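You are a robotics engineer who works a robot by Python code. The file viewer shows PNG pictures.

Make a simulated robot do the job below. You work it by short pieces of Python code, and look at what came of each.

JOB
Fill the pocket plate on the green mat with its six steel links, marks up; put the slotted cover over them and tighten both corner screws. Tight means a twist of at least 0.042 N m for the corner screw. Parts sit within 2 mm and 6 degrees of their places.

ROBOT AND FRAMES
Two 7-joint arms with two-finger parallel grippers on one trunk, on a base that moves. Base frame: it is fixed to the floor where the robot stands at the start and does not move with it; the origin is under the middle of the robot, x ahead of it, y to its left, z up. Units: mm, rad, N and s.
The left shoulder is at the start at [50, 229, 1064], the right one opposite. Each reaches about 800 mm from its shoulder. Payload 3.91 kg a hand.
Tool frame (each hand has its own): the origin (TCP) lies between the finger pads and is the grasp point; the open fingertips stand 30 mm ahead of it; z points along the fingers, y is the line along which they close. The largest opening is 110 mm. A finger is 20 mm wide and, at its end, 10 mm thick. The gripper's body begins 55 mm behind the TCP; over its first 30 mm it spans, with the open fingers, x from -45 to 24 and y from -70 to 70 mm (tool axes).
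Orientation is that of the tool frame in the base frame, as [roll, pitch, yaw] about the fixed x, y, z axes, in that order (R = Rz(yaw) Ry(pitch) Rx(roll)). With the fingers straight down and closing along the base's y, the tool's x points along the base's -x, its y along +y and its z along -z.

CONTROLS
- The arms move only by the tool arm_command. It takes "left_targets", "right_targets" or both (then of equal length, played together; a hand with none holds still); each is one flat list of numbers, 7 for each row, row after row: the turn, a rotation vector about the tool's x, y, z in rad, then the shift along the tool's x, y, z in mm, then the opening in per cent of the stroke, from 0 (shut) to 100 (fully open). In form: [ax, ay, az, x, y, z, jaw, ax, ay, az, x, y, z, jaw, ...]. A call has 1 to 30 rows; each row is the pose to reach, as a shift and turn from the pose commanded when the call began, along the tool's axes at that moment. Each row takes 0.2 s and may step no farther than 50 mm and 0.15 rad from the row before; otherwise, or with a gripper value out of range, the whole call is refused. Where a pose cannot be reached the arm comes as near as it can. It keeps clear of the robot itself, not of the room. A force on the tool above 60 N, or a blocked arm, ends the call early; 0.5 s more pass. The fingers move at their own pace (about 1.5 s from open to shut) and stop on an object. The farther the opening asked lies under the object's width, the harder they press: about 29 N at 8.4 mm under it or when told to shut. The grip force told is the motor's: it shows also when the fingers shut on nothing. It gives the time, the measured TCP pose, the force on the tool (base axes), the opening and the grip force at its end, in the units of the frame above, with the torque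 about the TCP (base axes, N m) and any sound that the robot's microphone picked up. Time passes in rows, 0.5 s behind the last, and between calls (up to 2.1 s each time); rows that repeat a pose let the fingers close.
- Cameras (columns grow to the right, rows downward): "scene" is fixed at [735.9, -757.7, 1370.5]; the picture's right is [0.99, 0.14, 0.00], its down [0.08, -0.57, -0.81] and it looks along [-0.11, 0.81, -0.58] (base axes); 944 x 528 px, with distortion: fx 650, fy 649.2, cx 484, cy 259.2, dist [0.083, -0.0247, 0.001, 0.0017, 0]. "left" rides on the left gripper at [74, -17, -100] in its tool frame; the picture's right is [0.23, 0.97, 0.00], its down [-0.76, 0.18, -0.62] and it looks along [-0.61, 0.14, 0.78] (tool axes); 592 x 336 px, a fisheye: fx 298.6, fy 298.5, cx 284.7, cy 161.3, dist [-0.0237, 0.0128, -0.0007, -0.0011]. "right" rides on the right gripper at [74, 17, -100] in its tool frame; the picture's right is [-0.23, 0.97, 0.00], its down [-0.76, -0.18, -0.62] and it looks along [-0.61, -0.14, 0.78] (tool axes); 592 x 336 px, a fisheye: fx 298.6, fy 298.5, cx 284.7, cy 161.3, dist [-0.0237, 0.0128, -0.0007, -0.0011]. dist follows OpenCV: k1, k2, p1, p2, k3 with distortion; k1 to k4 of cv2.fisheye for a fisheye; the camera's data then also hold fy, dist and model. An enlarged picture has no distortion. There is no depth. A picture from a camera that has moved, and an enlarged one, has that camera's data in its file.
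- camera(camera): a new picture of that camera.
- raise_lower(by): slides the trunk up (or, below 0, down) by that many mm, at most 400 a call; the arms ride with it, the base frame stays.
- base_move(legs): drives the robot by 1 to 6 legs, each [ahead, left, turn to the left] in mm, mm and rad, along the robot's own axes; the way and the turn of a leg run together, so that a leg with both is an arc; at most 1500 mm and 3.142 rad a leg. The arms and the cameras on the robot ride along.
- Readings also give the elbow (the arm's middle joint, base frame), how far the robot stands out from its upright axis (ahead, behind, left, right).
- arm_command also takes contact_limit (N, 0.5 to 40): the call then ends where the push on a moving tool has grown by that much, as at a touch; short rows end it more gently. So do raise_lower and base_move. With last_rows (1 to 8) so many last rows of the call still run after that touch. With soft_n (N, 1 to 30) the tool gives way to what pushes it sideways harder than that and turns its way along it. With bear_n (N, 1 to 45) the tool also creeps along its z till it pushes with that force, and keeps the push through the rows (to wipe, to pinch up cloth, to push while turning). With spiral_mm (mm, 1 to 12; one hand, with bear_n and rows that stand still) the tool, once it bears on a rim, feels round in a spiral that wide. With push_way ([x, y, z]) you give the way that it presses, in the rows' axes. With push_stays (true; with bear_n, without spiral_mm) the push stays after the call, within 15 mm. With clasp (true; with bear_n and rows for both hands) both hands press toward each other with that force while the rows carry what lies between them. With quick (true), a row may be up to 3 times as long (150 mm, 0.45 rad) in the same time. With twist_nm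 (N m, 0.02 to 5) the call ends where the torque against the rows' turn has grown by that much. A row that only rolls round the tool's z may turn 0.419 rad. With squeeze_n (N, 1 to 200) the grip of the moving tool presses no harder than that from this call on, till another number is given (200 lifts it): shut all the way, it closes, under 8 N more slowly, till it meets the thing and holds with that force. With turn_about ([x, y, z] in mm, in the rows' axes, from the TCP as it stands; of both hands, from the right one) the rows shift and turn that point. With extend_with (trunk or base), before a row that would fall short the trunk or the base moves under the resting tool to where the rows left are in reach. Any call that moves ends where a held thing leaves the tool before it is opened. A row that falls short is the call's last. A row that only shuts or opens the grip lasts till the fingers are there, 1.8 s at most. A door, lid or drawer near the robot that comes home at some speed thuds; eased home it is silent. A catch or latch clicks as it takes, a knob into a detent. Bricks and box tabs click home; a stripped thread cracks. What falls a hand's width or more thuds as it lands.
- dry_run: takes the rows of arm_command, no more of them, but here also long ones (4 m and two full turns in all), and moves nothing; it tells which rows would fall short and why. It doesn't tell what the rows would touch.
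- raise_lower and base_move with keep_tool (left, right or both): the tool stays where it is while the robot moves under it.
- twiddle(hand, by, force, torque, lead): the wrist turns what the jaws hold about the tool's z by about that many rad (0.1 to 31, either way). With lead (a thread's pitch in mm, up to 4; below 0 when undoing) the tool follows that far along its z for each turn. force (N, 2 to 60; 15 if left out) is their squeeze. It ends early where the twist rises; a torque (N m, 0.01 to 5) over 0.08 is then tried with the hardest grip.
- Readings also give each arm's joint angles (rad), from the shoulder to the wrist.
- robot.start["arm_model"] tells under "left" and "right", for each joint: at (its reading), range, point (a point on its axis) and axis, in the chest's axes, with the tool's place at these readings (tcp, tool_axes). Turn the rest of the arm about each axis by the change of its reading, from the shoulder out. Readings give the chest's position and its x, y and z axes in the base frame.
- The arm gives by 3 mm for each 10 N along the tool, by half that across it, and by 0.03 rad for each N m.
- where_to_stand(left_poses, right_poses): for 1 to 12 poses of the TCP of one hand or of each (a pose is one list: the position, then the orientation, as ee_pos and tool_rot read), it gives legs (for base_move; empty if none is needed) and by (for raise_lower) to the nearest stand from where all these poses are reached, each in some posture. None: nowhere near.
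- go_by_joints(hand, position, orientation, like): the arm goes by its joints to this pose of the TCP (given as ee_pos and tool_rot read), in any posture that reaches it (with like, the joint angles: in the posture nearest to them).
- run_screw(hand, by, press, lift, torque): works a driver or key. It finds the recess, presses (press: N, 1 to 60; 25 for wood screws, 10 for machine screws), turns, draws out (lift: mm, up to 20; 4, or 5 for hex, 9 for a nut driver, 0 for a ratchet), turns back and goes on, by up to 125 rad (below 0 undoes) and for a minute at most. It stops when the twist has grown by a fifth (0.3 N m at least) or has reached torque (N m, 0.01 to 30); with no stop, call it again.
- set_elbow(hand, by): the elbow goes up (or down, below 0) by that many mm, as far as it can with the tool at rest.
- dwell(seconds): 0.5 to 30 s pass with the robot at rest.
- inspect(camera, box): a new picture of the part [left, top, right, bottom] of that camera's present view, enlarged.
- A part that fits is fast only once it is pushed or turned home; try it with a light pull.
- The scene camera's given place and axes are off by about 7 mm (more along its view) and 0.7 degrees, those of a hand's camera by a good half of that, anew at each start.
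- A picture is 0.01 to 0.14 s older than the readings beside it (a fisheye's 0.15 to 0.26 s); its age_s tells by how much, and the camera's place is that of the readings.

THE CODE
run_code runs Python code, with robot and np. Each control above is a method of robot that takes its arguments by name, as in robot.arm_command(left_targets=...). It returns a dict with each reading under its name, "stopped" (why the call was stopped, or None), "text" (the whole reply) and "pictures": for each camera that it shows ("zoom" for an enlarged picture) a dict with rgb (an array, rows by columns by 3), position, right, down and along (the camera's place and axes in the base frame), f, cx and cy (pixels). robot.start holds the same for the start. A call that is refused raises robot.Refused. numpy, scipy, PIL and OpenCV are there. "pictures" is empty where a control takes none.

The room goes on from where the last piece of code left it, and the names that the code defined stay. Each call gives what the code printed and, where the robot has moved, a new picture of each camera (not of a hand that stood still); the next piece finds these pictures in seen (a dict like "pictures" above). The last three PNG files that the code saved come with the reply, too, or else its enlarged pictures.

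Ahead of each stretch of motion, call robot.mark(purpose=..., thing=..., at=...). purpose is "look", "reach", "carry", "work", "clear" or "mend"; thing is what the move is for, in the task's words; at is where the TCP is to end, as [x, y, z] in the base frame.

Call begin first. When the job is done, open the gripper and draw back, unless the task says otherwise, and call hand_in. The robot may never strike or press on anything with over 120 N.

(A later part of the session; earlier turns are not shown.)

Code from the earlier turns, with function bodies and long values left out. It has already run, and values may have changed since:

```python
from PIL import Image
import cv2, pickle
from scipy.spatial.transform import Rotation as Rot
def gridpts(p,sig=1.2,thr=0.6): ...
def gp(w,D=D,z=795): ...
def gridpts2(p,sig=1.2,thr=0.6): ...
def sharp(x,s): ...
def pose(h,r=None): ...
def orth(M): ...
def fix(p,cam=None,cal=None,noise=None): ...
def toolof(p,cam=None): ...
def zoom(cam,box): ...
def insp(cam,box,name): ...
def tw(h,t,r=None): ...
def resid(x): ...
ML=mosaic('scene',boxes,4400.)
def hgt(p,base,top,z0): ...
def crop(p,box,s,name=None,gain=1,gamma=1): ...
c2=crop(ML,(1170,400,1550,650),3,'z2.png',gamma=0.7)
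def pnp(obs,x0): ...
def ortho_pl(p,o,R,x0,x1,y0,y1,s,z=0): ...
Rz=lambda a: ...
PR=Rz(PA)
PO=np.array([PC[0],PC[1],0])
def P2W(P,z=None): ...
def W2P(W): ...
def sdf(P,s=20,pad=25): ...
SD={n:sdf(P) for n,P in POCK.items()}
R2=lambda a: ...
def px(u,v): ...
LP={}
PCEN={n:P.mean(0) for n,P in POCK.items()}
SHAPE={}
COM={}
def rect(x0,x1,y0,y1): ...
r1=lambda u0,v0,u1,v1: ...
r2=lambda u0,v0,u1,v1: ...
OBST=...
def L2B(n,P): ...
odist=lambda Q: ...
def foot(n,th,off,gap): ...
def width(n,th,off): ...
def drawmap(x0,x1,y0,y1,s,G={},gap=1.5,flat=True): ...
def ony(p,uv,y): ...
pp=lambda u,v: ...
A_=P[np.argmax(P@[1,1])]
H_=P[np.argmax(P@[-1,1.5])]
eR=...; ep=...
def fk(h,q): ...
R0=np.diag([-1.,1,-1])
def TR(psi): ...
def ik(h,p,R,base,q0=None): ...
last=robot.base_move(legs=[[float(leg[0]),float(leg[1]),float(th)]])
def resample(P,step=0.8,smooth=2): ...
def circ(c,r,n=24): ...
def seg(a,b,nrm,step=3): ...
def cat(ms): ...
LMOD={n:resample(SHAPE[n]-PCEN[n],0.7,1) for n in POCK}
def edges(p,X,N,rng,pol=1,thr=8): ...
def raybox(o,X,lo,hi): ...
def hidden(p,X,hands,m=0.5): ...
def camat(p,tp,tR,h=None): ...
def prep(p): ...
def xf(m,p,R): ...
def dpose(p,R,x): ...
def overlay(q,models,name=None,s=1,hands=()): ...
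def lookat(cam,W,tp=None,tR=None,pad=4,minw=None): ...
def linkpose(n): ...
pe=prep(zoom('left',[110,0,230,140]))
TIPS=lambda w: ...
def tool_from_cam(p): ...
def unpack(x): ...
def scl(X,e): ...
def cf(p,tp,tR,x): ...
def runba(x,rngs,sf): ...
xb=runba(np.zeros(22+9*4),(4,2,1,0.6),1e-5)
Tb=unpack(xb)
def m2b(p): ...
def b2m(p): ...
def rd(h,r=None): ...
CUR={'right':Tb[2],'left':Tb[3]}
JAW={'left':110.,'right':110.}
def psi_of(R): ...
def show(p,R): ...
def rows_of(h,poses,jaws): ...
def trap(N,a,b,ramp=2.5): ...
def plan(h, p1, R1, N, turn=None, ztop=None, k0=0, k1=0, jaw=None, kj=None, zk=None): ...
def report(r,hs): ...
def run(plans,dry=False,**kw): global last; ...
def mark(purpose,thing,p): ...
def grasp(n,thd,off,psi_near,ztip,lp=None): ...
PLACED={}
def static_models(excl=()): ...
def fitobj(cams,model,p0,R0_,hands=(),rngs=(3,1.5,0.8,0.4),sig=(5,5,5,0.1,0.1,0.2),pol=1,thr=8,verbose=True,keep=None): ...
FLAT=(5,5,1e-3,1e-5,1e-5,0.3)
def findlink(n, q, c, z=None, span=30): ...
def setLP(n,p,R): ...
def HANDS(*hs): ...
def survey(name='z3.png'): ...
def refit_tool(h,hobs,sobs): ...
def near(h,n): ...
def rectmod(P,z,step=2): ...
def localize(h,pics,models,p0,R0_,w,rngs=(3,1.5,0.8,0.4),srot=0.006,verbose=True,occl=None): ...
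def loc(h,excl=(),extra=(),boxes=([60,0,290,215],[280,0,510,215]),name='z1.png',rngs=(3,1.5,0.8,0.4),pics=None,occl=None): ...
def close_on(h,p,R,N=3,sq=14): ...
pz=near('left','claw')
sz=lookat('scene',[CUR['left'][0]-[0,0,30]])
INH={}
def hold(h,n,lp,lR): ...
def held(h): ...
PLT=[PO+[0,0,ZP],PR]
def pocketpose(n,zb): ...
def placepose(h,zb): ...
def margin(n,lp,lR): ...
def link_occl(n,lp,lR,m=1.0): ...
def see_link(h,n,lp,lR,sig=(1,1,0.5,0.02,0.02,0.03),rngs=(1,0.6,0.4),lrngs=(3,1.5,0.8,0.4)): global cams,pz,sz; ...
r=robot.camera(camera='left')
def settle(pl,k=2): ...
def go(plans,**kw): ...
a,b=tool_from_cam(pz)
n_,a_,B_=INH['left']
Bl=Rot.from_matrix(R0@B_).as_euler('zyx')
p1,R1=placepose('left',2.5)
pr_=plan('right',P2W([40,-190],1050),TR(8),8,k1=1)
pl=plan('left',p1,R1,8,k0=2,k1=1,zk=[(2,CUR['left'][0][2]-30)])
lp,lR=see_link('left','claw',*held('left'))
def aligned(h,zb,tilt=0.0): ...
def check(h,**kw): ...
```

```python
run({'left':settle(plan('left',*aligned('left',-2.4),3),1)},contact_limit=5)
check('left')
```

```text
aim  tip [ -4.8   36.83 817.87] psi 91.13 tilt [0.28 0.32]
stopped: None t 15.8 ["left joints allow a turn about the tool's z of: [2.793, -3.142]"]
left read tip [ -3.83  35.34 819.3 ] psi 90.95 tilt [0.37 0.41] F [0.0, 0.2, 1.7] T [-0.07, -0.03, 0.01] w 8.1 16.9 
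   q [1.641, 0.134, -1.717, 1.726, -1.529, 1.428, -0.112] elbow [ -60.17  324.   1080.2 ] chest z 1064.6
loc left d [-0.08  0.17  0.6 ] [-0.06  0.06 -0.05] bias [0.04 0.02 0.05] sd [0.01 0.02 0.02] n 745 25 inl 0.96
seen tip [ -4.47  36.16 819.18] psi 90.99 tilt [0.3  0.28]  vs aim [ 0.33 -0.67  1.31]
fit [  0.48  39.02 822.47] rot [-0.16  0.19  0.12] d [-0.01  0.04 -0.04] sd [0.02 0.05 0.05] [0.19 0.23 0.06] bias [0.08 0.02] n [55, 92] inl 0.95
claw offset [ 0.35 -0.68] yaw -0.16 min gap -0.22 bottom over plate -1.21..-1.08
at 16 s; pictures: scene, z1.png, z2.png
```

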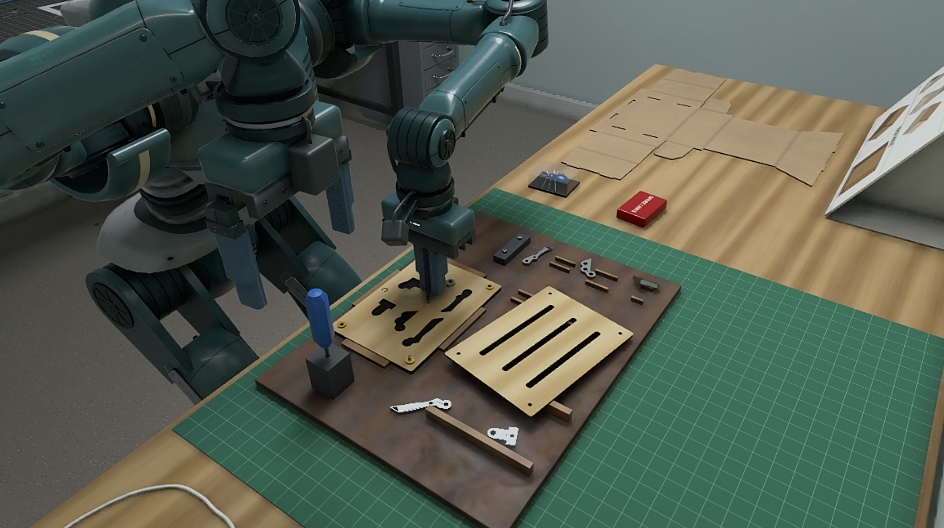

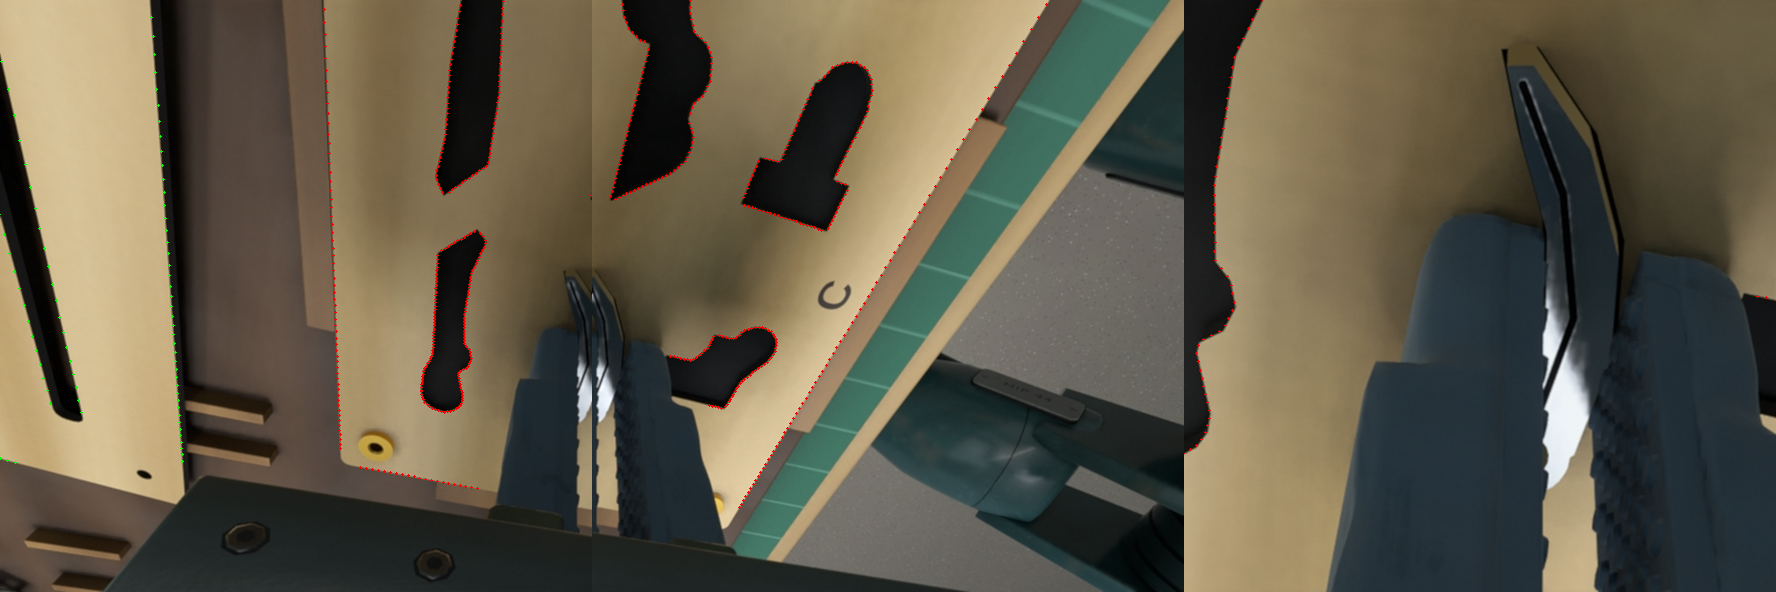

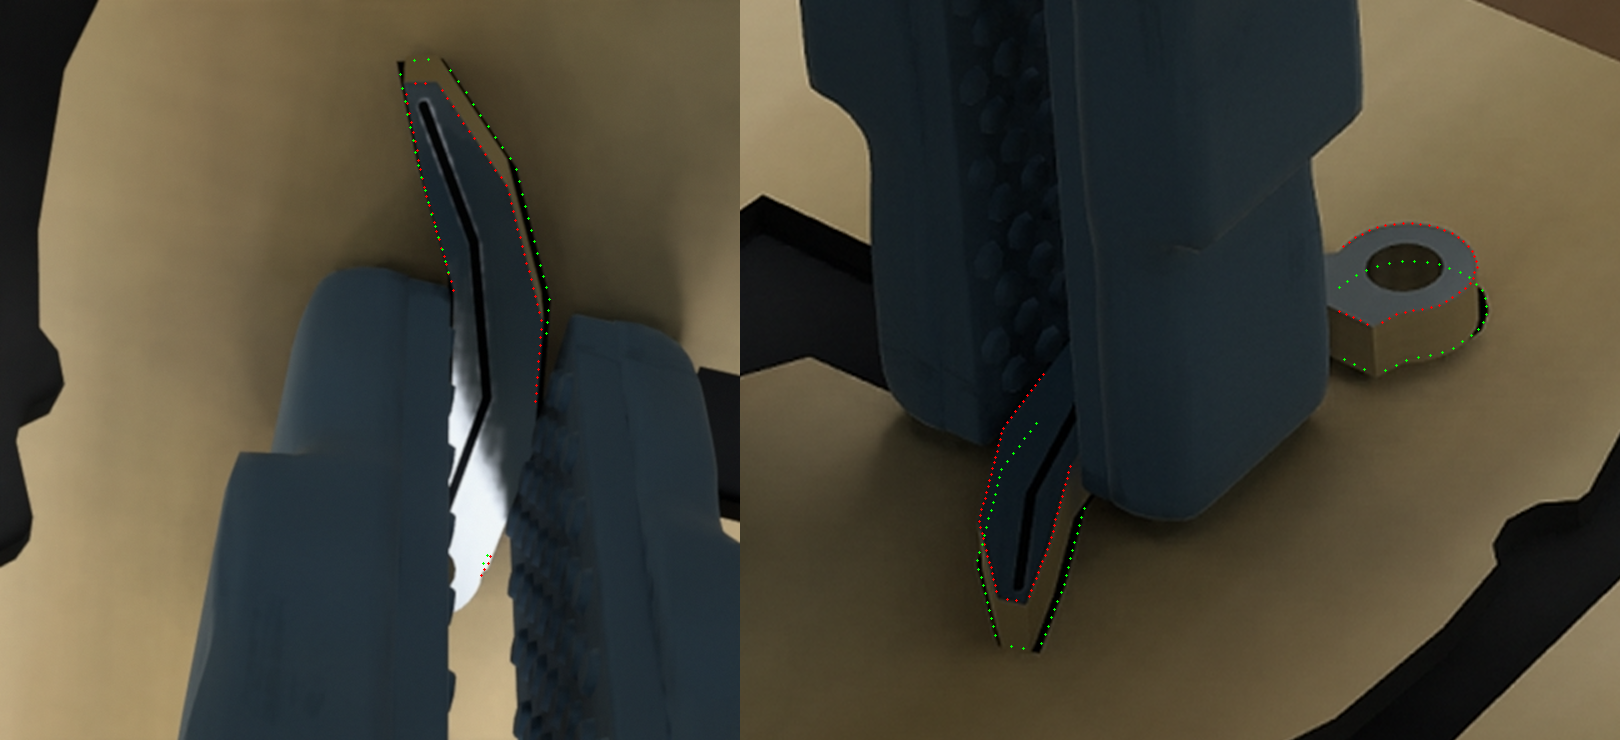

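```python
TH=5.;ZL=816.6;ZBT=811.6
def pocketpose(n,zb): return PLT[0]+PLT[1]@np.r_[PCEN[n],zb+TH],PLT[1]
def margin(n,lp,lR):
    X=(np.c_[SHAPE[n]-PCEN[n],np.full(len(SHAPE[n]),-TH)]@lR.T+lp-PLT[0])@PLT[1]
    print(n,'offset',(X[:,:2]-SHAPE[n]).mean(0),'yaw %.2f'%Rot.from_matrix(PLT[1].T@lR).as_euler('zyx',degrees=True)[0],'min gap %.2f'%(-SD[n](X).max()),'bottom over plate %.2f..%.2f'%(X[:,2].min(),X[:,2].max()))
    return -SD[n](X).max()
def aligned(h,zb,tilt=0.0):
    n,a,B=INH[h];lp,lR=held(h);p,R=pocketpose(n,zb)
    v=Rot.from_matrix(R@lR.T).as_rotvec()*[tilt,tilt,1];tR=Rot.from_rotvec(v).as_matrix()@CUR[h][1]
    b=a+B@[0,0,-TH]
    return p-[0,0,TH]-tR@b,tR
def grasp(n,thd,off,psi_near,ztip,lp=None):
    lo,hi,_,_,e,t=width(n,np.radians(thd),off)
    p,R=lp or linkpose(n)
    c=p+R@np.r_[COM[n]+e*(lo+hi)/2+t*off-PCEN[n],-TH+ztip+30]
    Rs=[R@Rz(np.radians(thd-90+k))@R0 for k in(0,180)]
    return c,min(Rs,key=lambda R:abs((psi_of(R)-psi_near+180)%360-180)),hi-lo
run({'left':settle(plan('left',*aligned('left',-0.1),2))})
check('left')
```

```text
aim  tip [ -4.82  36.83 819.21] psi 91.15 tilt [0.3  0.28]
stopped: None t 16.7 ["left joints allow a turn about the tool's z of: [2.793, -3.142]"]
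left read tip [ -3.97  35.26 819.2 ] psi 91.47 tilt [0.54 0.24] F [-0.7, -1.6, 4.2] T [-0.03, -0.04, 0.01] w 8.1 15.9 
   q [1.641, 0.136, -1.719, 1.73, -1.532, 1.426, -0.101] elbow [ -61.96  327.69 1082.6 ] chest z 1064.6
loc left d [-0.09  0.13 -0.17] [-0.17 -0.04  0.11] bias [0.04 0.02 0.05] sd [0.01 0.02 0.02] n 745 28 inl 0.96
seen tip [ -4.47  36.05 819.04] psi 91.42 tilt [0.53 0.13]  vs aim [ 0.35 -0.77 -0.17]
fit [  0.4   39.01 822.38] rot [ 0.22 -0.07  0.17] d [-0.04  0.05  0.04] sd [0.02 0.06 0.05] [0.17 0.23 0.05] bias [0.05 0.01] n [48, 91] inl 0.99
claw offset [ 0.3  -0.69] yaw 0.22 min gap -0.16 bottom over plate -0.30..-0.14
at 17 s; pictures: scene, z1.png, z2.png
```

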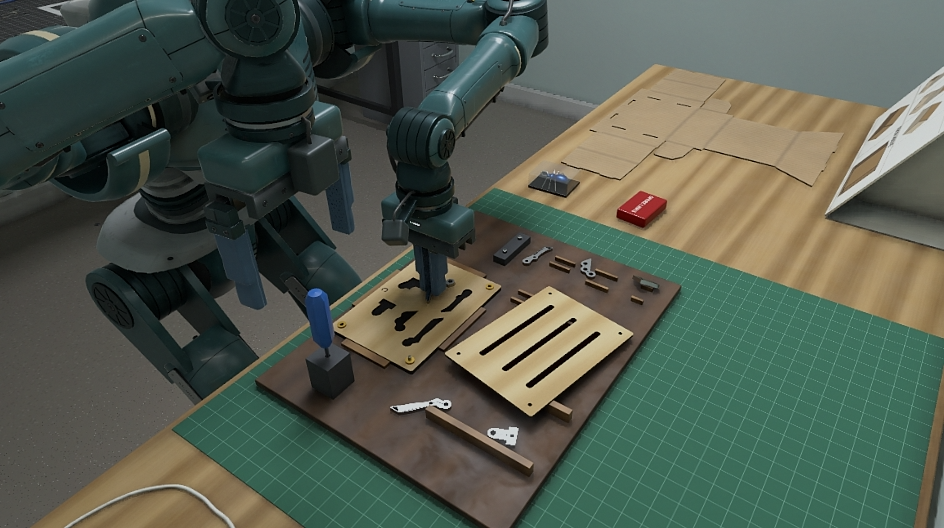

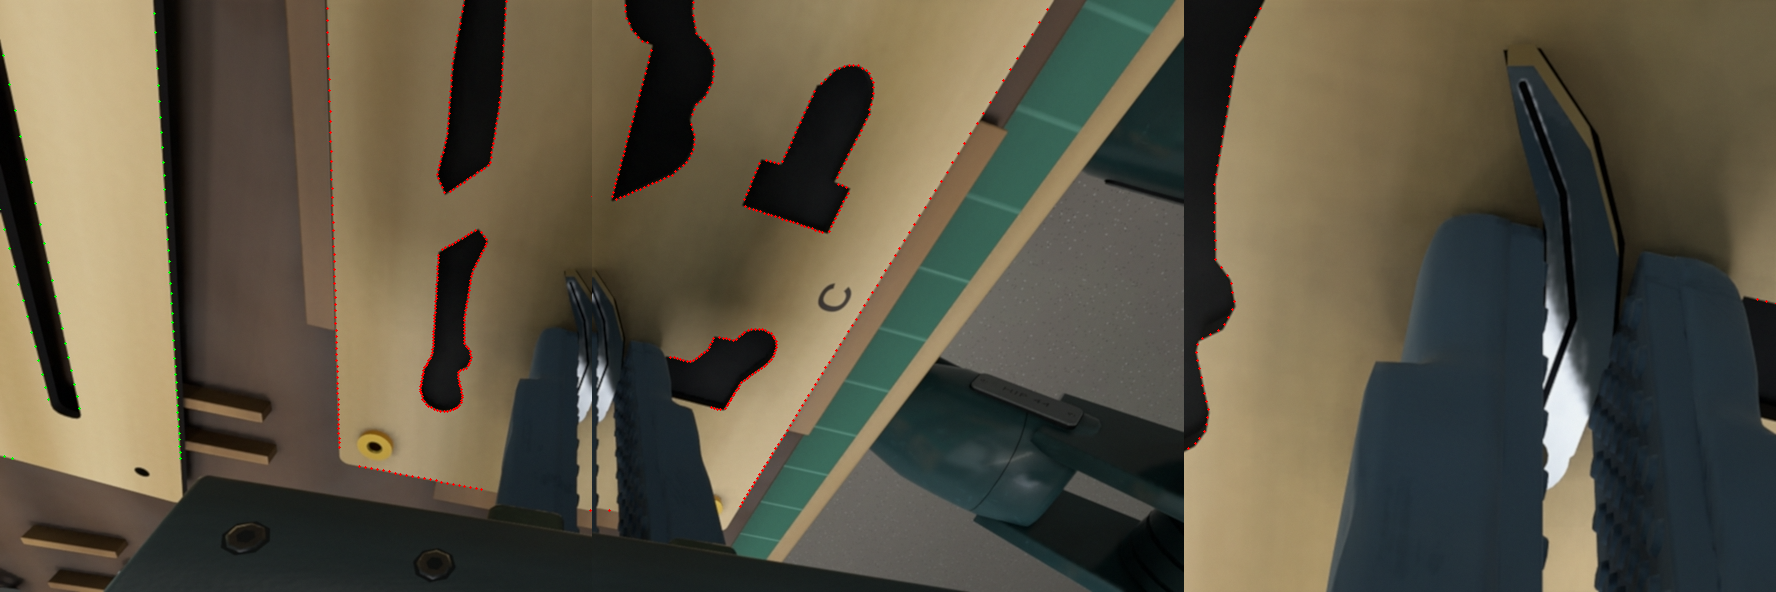

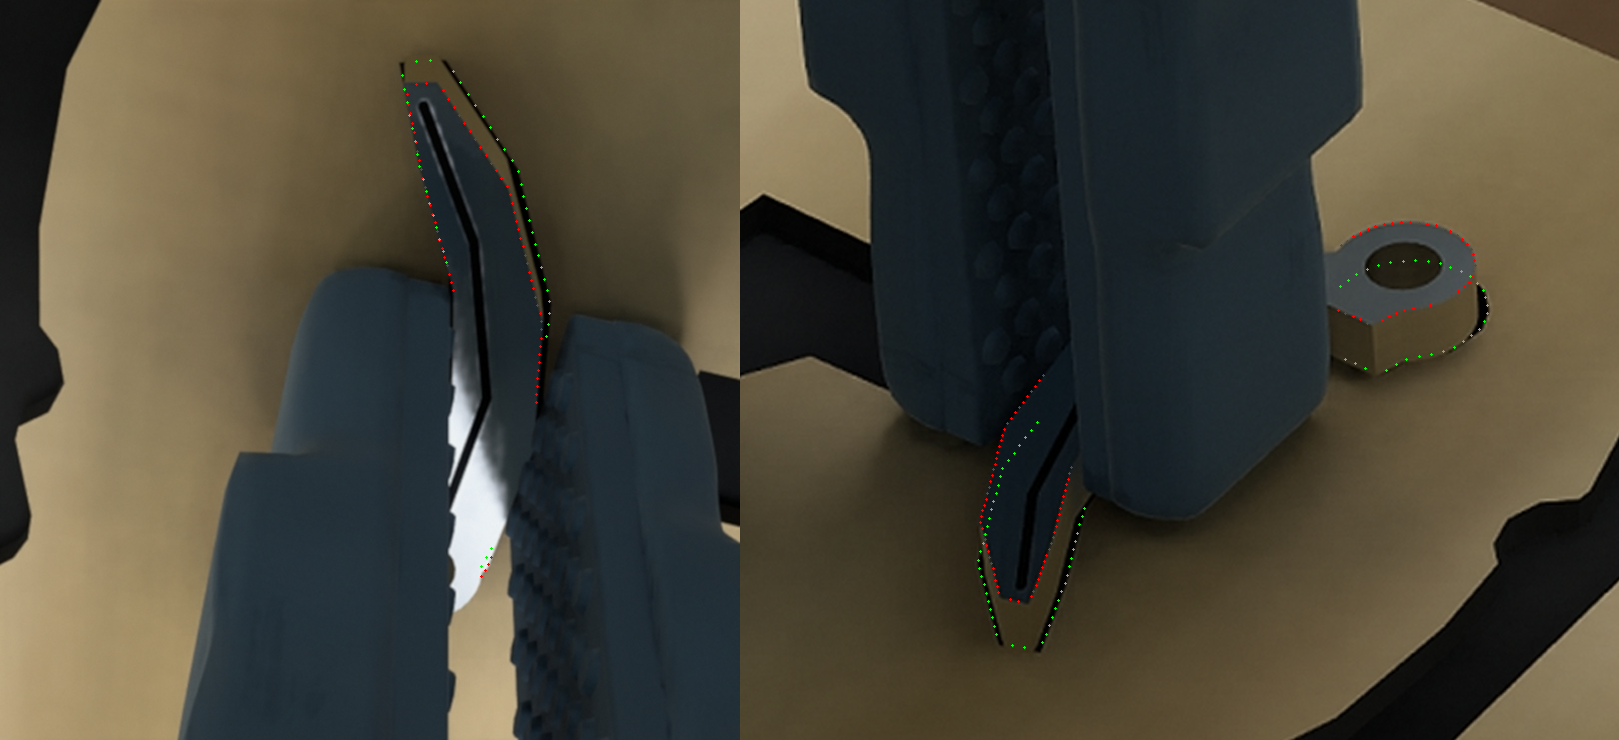

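```python
def rel(h,steps,jaws=None):
    p,R=CUR[h];return [(p+PR@np.array(s,float),R) for s in steps],jaws or [JAW[h]]*len(steps)
run({'left':rel('left',[[-0.1,0.3,0.9],[-0.15,0.45,0.9],[-0.15,0.4,0.3],[-0.1,0.3,-0.1],[-0.1,0.3,-0.1]])})
check('left')
```

```text
aim  tip [ -4.57  36.35 818.94] psi 91.42 tilt [0.53 0.13]
stopped: None t 17.8 ["left joints allow a turn about the tool's z of: [2.793, -3.142]"]
left read tip [ -6.23  34.81 817.7 ] psi 91.47 tilt [0.43 0.35] F [-0.4, -0.1, 1.0] T [-0.01, 0.03, 0.02] w 8.0 16.9 
   q [1.639, 0.138, -1.721, 1.731, -1.532, 1.426, -0.101] elbow [ -61.96  327.69 1082.6 ] chest z 1064.6
loc left d [ 0.97  1.12 -0.46] [0.06 0.14 0.03] bias [0.04 0.01 0.05] sd [0.01 0.02 0.02] n 732 24 inl 0.97
seen tip [ -5.09  37.01 817.86] psi 91.48 tilt [0.33 0.24]  vs aim [-0.52  0.65 -1.08]
fit [ -0.18  39.99 821.  ] rot [ 0.31 -0.01  0.09] d [ 0.03  0.03 -0.18] sd [0.02 0.06 0.06] [0.19 0.24 0.06] bias [0.06 0.02] n [56, 89] inl 0.84
claw offset [-0.29  0.28] yaw 0.31 min gap 0.09 bottom over plate -1.64..-1.56
at 18 s; pictures: scene, z1.png, z2.png
```

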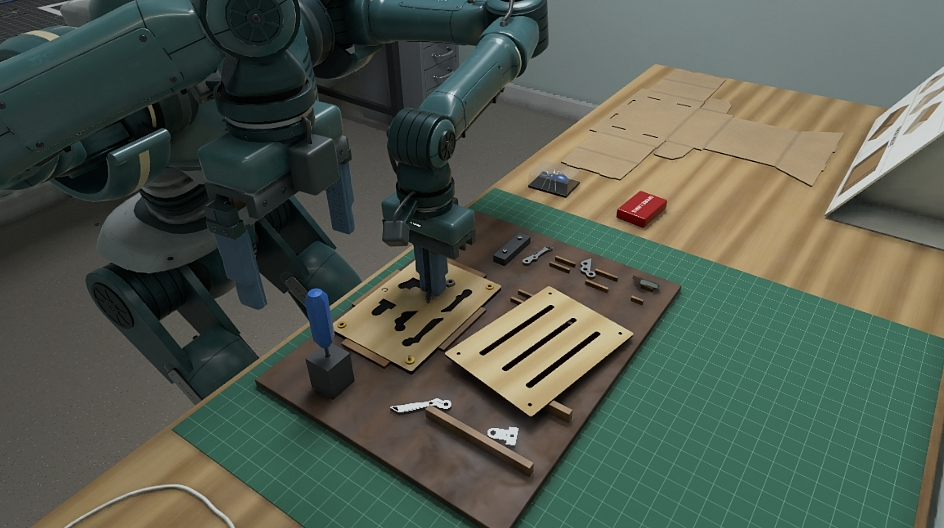

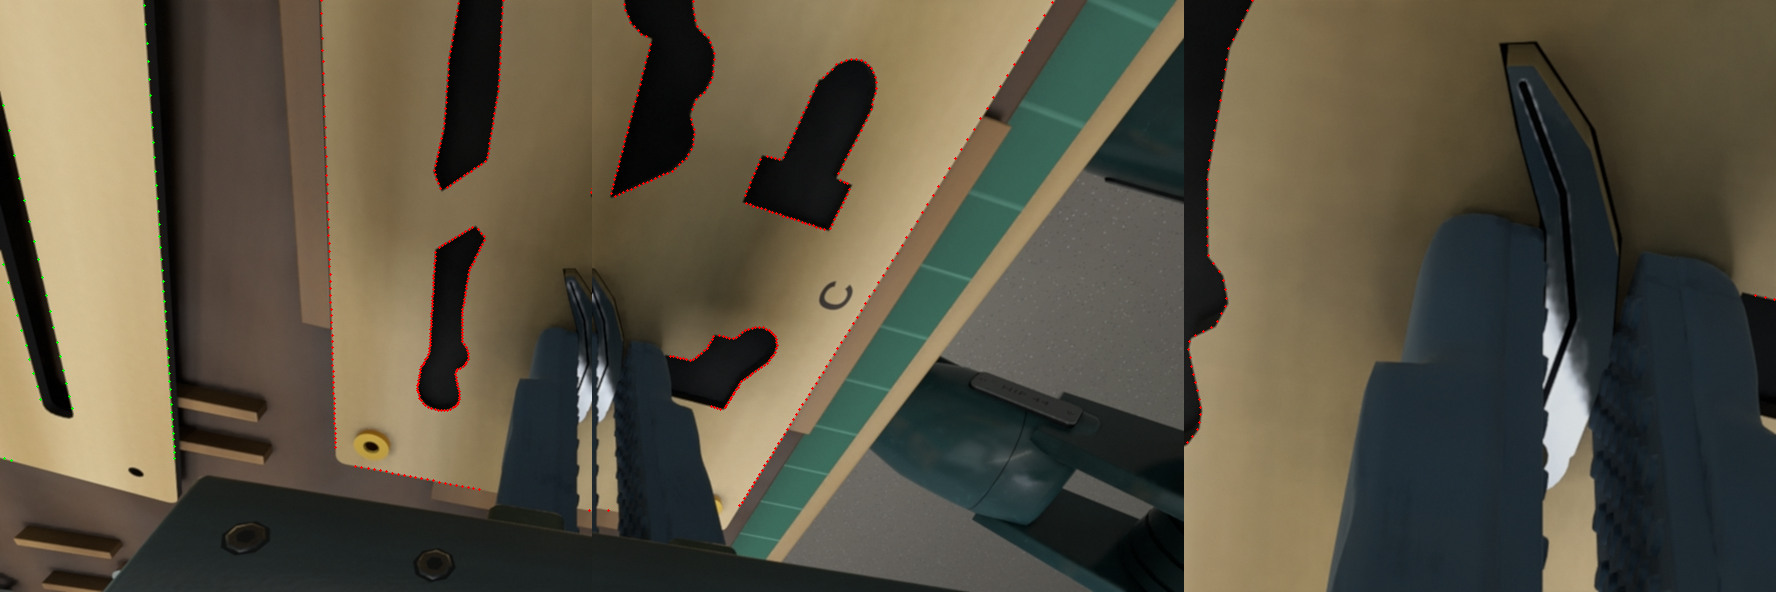

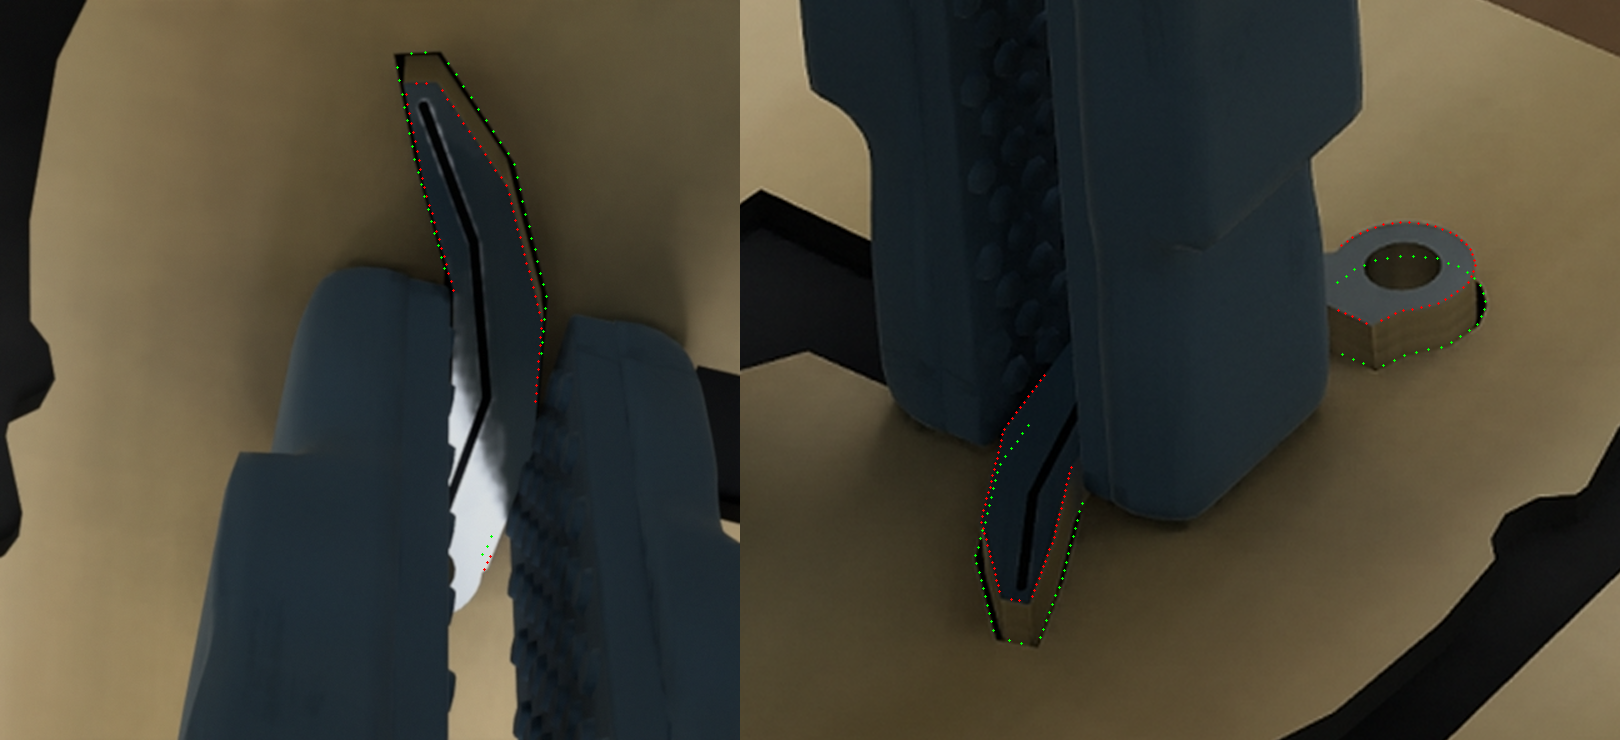

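```python
def release(h,w):
    n=INH[h][0];mark('clear','steel link',CUR[h][0])
    run({h:rel(h,[[0,0,0]],[w])});lp,lR=held(h);del INH[h]
    PLACED[n]=pocketpose(n,-3)
def seated(name='z3.png'):
    q=fix(prep(zoom('scene',[355,265,490,355])))
    for n in PLACED:
        print(n,end=' ');lp,lR=fitobj([q],LMOD[n],*pocketpose(n,-3),HANDS('left','right'),rngs=(1,0.6,0.4),sig=(0.3,0.3,1,0.02,0.02,0.02),pol=0,verbose=False);margin(n,lp,lR)
    overlay(q,[],name,1.5)
release('left',19.5)
seated()
qL=camat(pe,*Tb[3]);qL['position']=Tb[3][0]+Tb[3][1]@np.array([75.52,-20.6,-102.68])
ims=[]
for q in(fix(ML),qL):
    o=ortho_pl(q,PO,PR,80,190,155,230,8,ZBT+8)
    for P,h in OBST[2:6]: cv2.polylines(o,[np.round(np.c_[(230-P[:,1])*8,(190-P[:,0])*8]).astype(np.int32)],True,(0,255,0),1)
    ims.append(o)
Image.fromarray(np.hstack(ims)).save('z1.png')
```

```text
aim  tip [ -5.09  37.01 817.86] psi 91.48 tilt [0.33 0.24]
stopped: None t 18.4 ["left joints allow a turn about the tool's z of: [2.793, -3.142]"]
left read tip [ -6.14  34.8  817.7 ] psi 91.47 tilt [0.43 0.24] F [0.5, 0.0, 1.5] T [-0.01, 0.0, -0.01] w 18.8 0.1 
   q [1.639, 0.138, -1.721, 1.731, -1.532, 1.426, -0.101] elbow [ -63.48  327.84 1082.1 ] chest z 1064.5
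claw claw offset [-0.39 -0.32] yaw -0.10 min gap 0.05 bottom over plate -3.07..-2.36
at 18 s; pictures: scene, left, z3.png, z1.png
```

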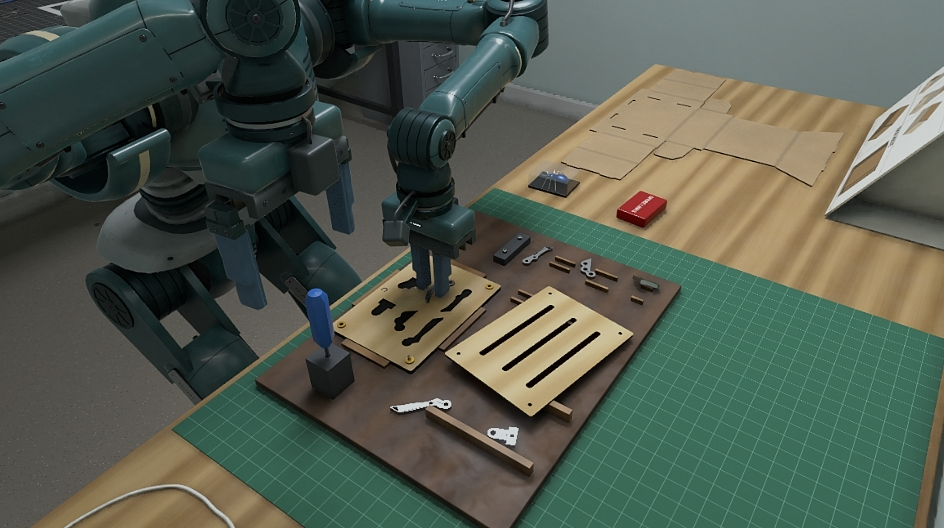

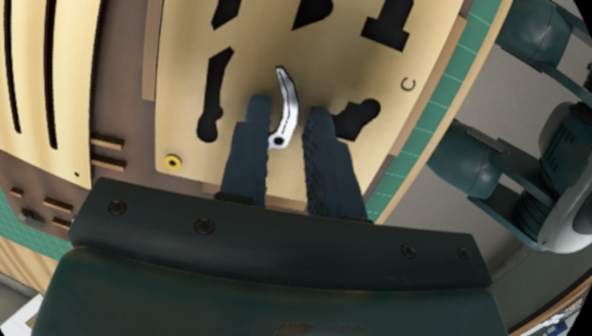

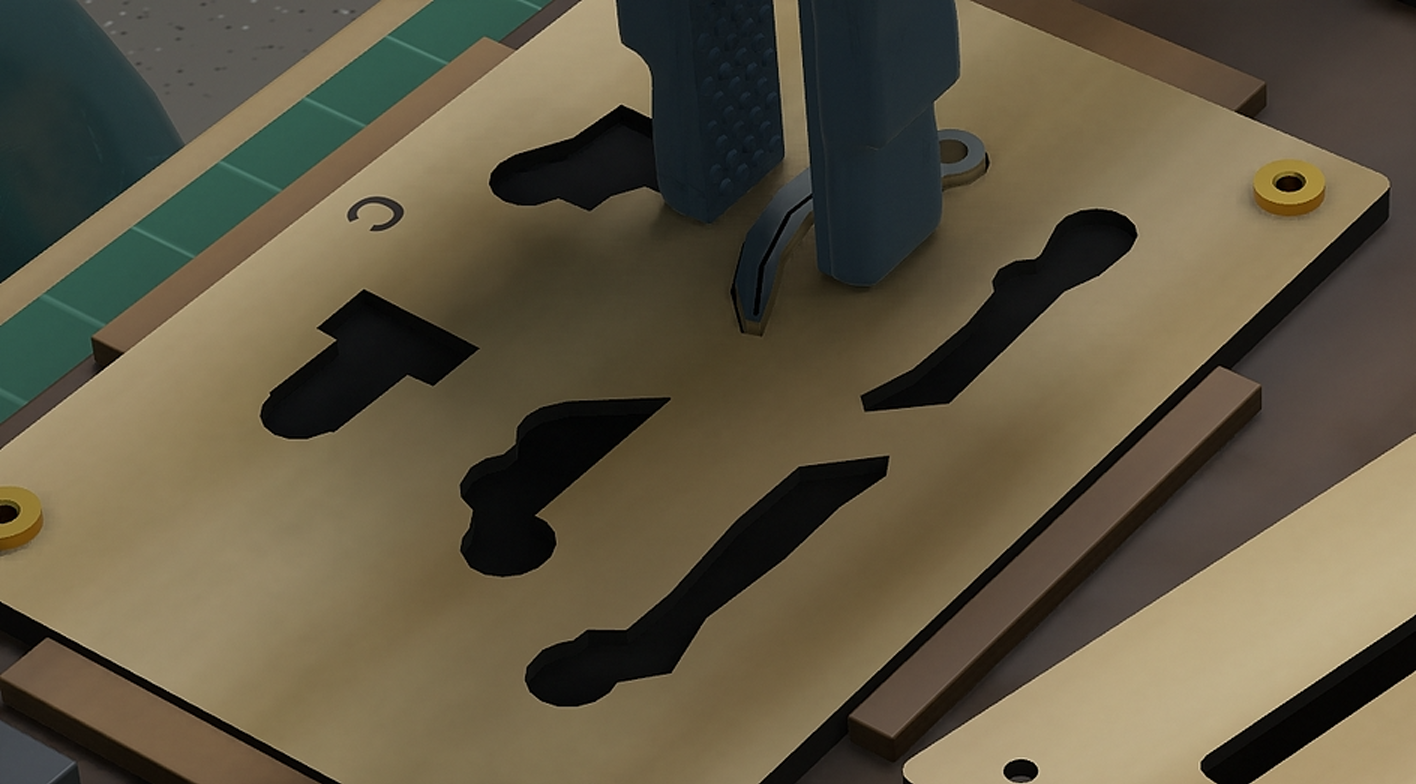

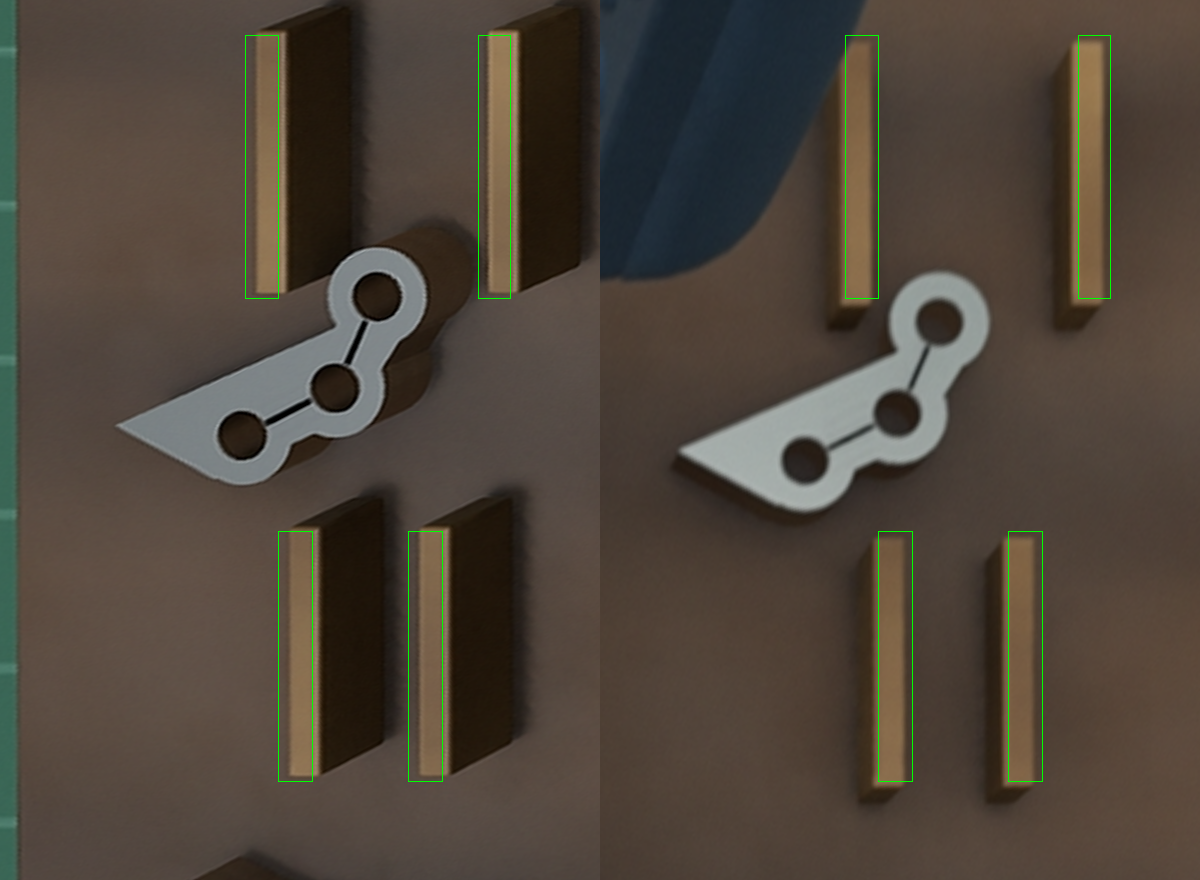

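```python
def tipclear(h,p,R,w,n=None):
    g=np.array([[a,s*(w/2+b),30] for s in(1,-1) for a in np.linspace(-10,10,21) for b in np.linspace(0,10,11)]);X=W2P(p+g@R.T)
    o=odist(X).min();l=SD[n]((X[:,:2]-LP[n][:2])@R2(LP[n][2])+PCEN[n]).reshape(2,-1).min(1) if n else None
    print('finger clearance to fixtures %.2f'%o,'to link',l)
gp_,gR,w=grasp('three',-4,18,114,1.7);gp_=gp_-gR[:,1]*0.9
tipclear('left',gp_,gR,19.5,'three');print(show(gp_,gR),w)
mark('reach','steel link (three holes)',gp_)
go({'left':settle(plan('left',gp_+[0,0,9],gR,14,k0=1,k1=2,zk=[(4,855),(9,855)]))})
pz=near('left','three');pics=loc('left',extra=[pz])
sz=lookat('scene',[linkpose('three')[0]]);fitobj([fix(sz)],LMOD['three'],*linkpose('three'),HANDS('left'),sig=FLAT,rngs=(1,0.5))
seated()
```

```text
finger clearance to fixtures 1.29 to link [1.36 3.11]
tip [132.36 212.67 813.3 ] psi 110.11 tilt [0. 0.] 13.832652543642489
aim  tip [132.36 212.67 822.3 ] psi 110.11 tilt [0. 0.]
stopped: None t 21.7 ["left joints allow a turn about the tool's z of: [2.443, -3.491]"]
left read tip [130.47 211.31 820.7 ] psi 109.80 tilt [ 0.24 -0.22] F [0.6, 0.3, -0.5] T [0.01, 0.0, -0.02] w 18.8 0.1 
   q [1.63, 0.419, -1.733, 1.354, -1.489, 1.443, -0.44] elbow [ -92.96  406.24 1077.9 ] chest z 1064.0
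loc left d [-0.96  0.54 -0.24] [ 0.05 -0.06 -0.13] bias [0.04 0.02 0.13] sd [0.02 0.02 0.02] n 438 432 inl 0.87
seen tip [130.34 212.1  821.26] psi 109.83 tilt [ 0.15 -0.03]  vs aim [-2.02 -0.57 -1.04]
fit [141.47 197.52 816.6 ] rot [24.15 -0.   -0.  ] d [ 0.07 -0.04 -0.  ] sd [0.01 0.02 0.  ] [0.   0.   0.06] bias [0.05] n [150] inl 0.96
claw claw offset [-0.34 -0.18] yaw 0.45 min gap 0.09 bottom over plate -2.61..-2.49
at 22 s; pictures: scene, left, z1.png, z3.png
```

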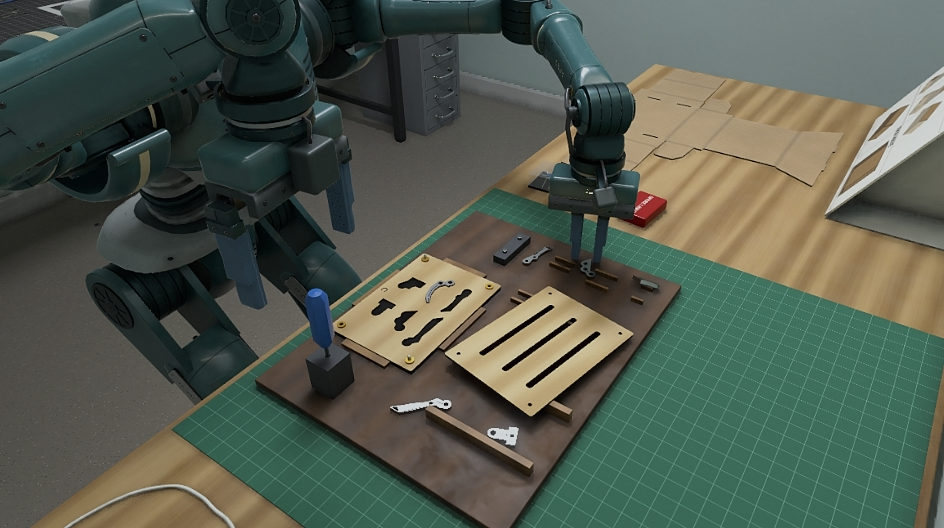

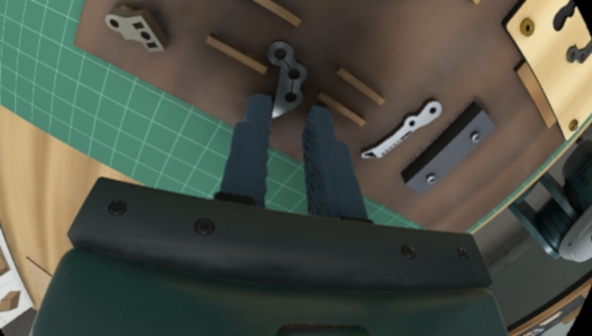

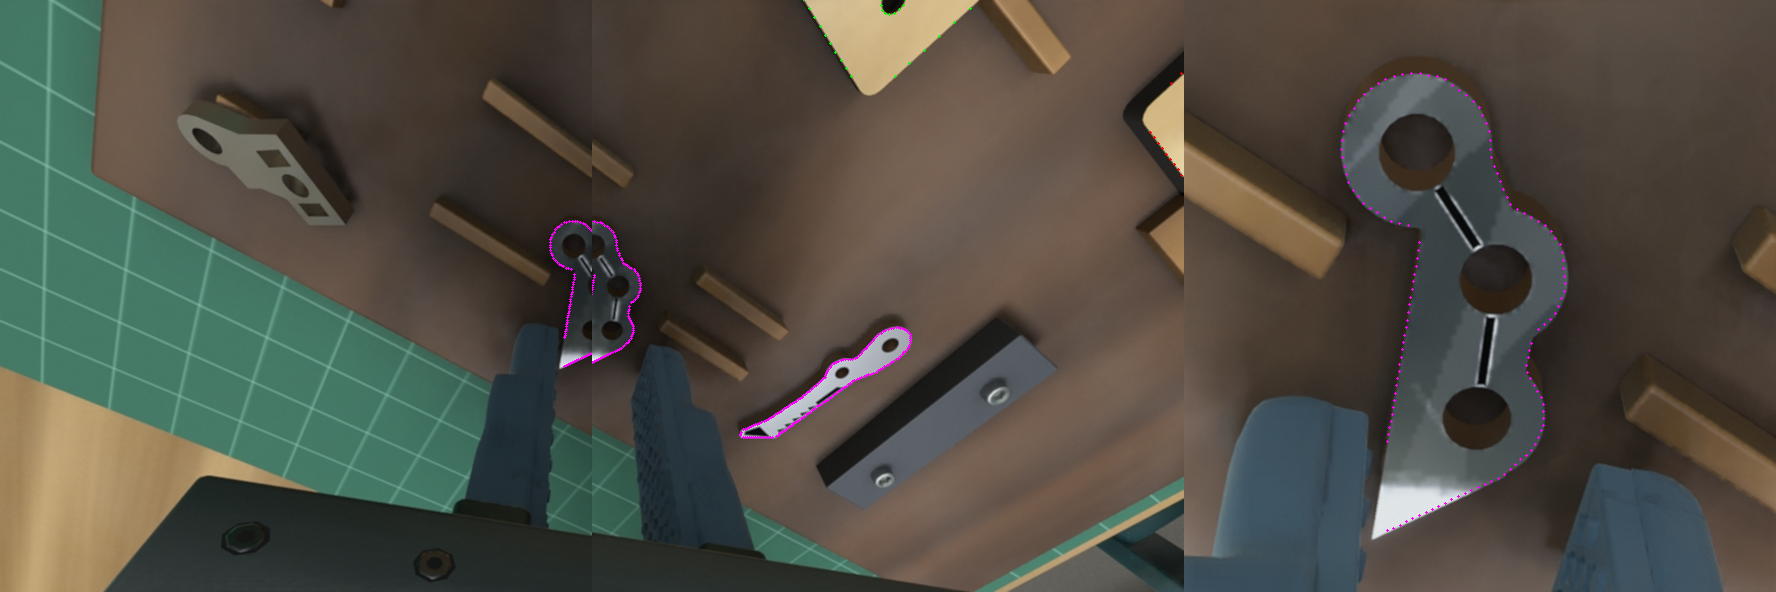

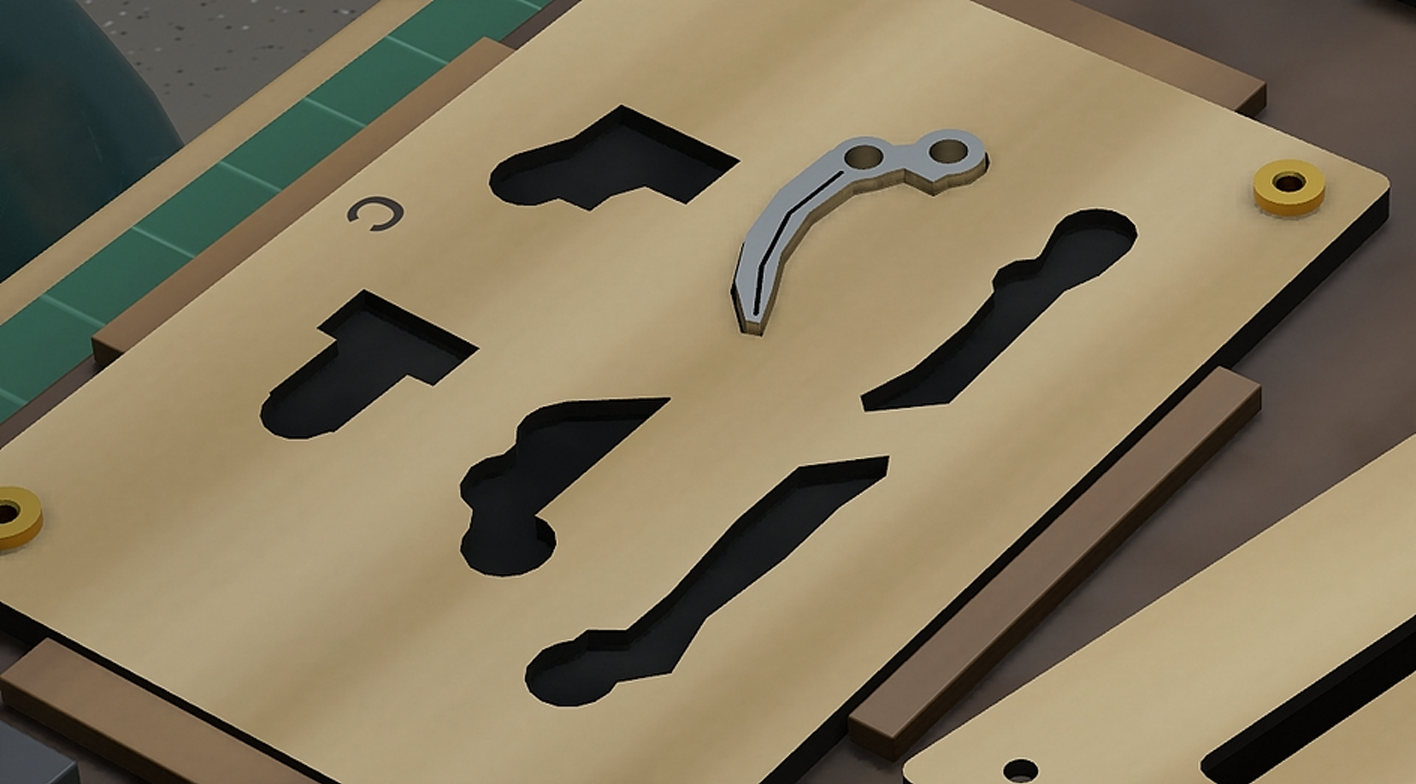

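```python
pE=camat(prep(zoom('left',[95,0,175,80])),*CUR['left']);sE=fix(prep(zoom('scene',[590,255,700,315])))
q0=camat(pics[0],*CUR['left'])
B_=SHAPE['ell'][np.argmax(SHAPE['ell']@[1,-0.5])]
M=np.array([[*A_,0],[*H_,0],[*A_,-TH],[*H_,-TH],[*pp(448,620),0],[*B_,0]])-[*PCEN['ell'],0]
ep,eR,f=pnp([(fix(c2),[(110,80),(262,170),(86,150),(240,242),(541,243)],M[:5]),(q0,[(346,224),(278,134),(208,141),(308,224)],M[[0,1,4,5]])],[*ep,*Rot.from_matrix(eR).as_rotvec()]);print(f)
ep,eR=fitobj([pE,sE],LMOD['ell'],ep,eR,rngs=(0.8,0.5,0.4),pol=0)
bot=W2P(np.c_[SHAPE['ell']-PCEN['ell'],np.full(len(SHAPE['ell']),-TH)]@eR.T+ep);print('lowest',bot[np.argmin(bot[:,2])],'normal',PR.T@eR[:,2])
Image.fromarray(np.hstack([overlay(pE,[xf(LMOD['ell'],ep,eR)])[:523],overlay(sE,[xf(LMOD['ell'],ep,eR)])])).save('z3.png')
gp_,gR,w=grasp('three',-4,18,114,1.7);gp_=gp_-gR[:,1]*0.6;tipclear('left',gp_,gR,18.8,'three')
run({'left':settle(plan('left',gp_,gR,5,k1=3,zk=[(2,820)]),1)},contact_limit=5)
pz=near('left','three');pics=loc('left',extra=[pz]);tipclear('left',*CUR['left'],18.8,'three')
```

```text
[-0.37  0.18  0.86  0.28 -0.74  0.16 -2.27 -0.06  1.29  0.15 -1.38  0.67 -1.93  0.46 -1.02  0.55  0.28  0.6 ]
fit [219.76 210.42 821.13] rot [135.16  -0.19 -32.47] d [ 0.   -0.01 -0.06] sd [0.01 0.01 0.01] [0.03 0.06 0.07] bias [ 0.15 -0.03] n [134, 92] inl 0.69
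lowest [210.2  216.69 811.18] normal [-0.    0.54  0.84]
finger clearance to fixtures 1.31 to link [1.31 2.46]
aim  tip [132.08 212.57 813.3 ] psi 110.11 tilt [-0.  0.]
stopped: None t 23.1 ["left joints allow a turn about the tool's z of: [2.443, -3.491]"]
left read tip [133.6  211.55 811.79] psi 110.37 tilt [-0.47  0.01] F [0.4, 0.1, 0.0] T [-0.01, 0.02, 0.01] w 18.8 0.1 
   q [1.614, 0.405, -1.738, 1.323, -1.489, 1.442, -0.449] elbow [ -88.75  403.06 1072.1 ] chest z 1064.0
loc left d [0.27 0.36 1.49] [0.23 0.21 0.07] bias [0.05 0.02 0.13] sd [0.01 0.02 0.02] n 509 410 inl 0.89
seen tip [132.77 212.56 814.03] psi 110.32 tilt [-0.53  0.12]  vs aim [ 0.7  -0.01  0.73]
finger clearance to fixtures 1.25 to link [0.6  3.12]
at 23 s; pictures: scene, left, z3.png, z1.png
```

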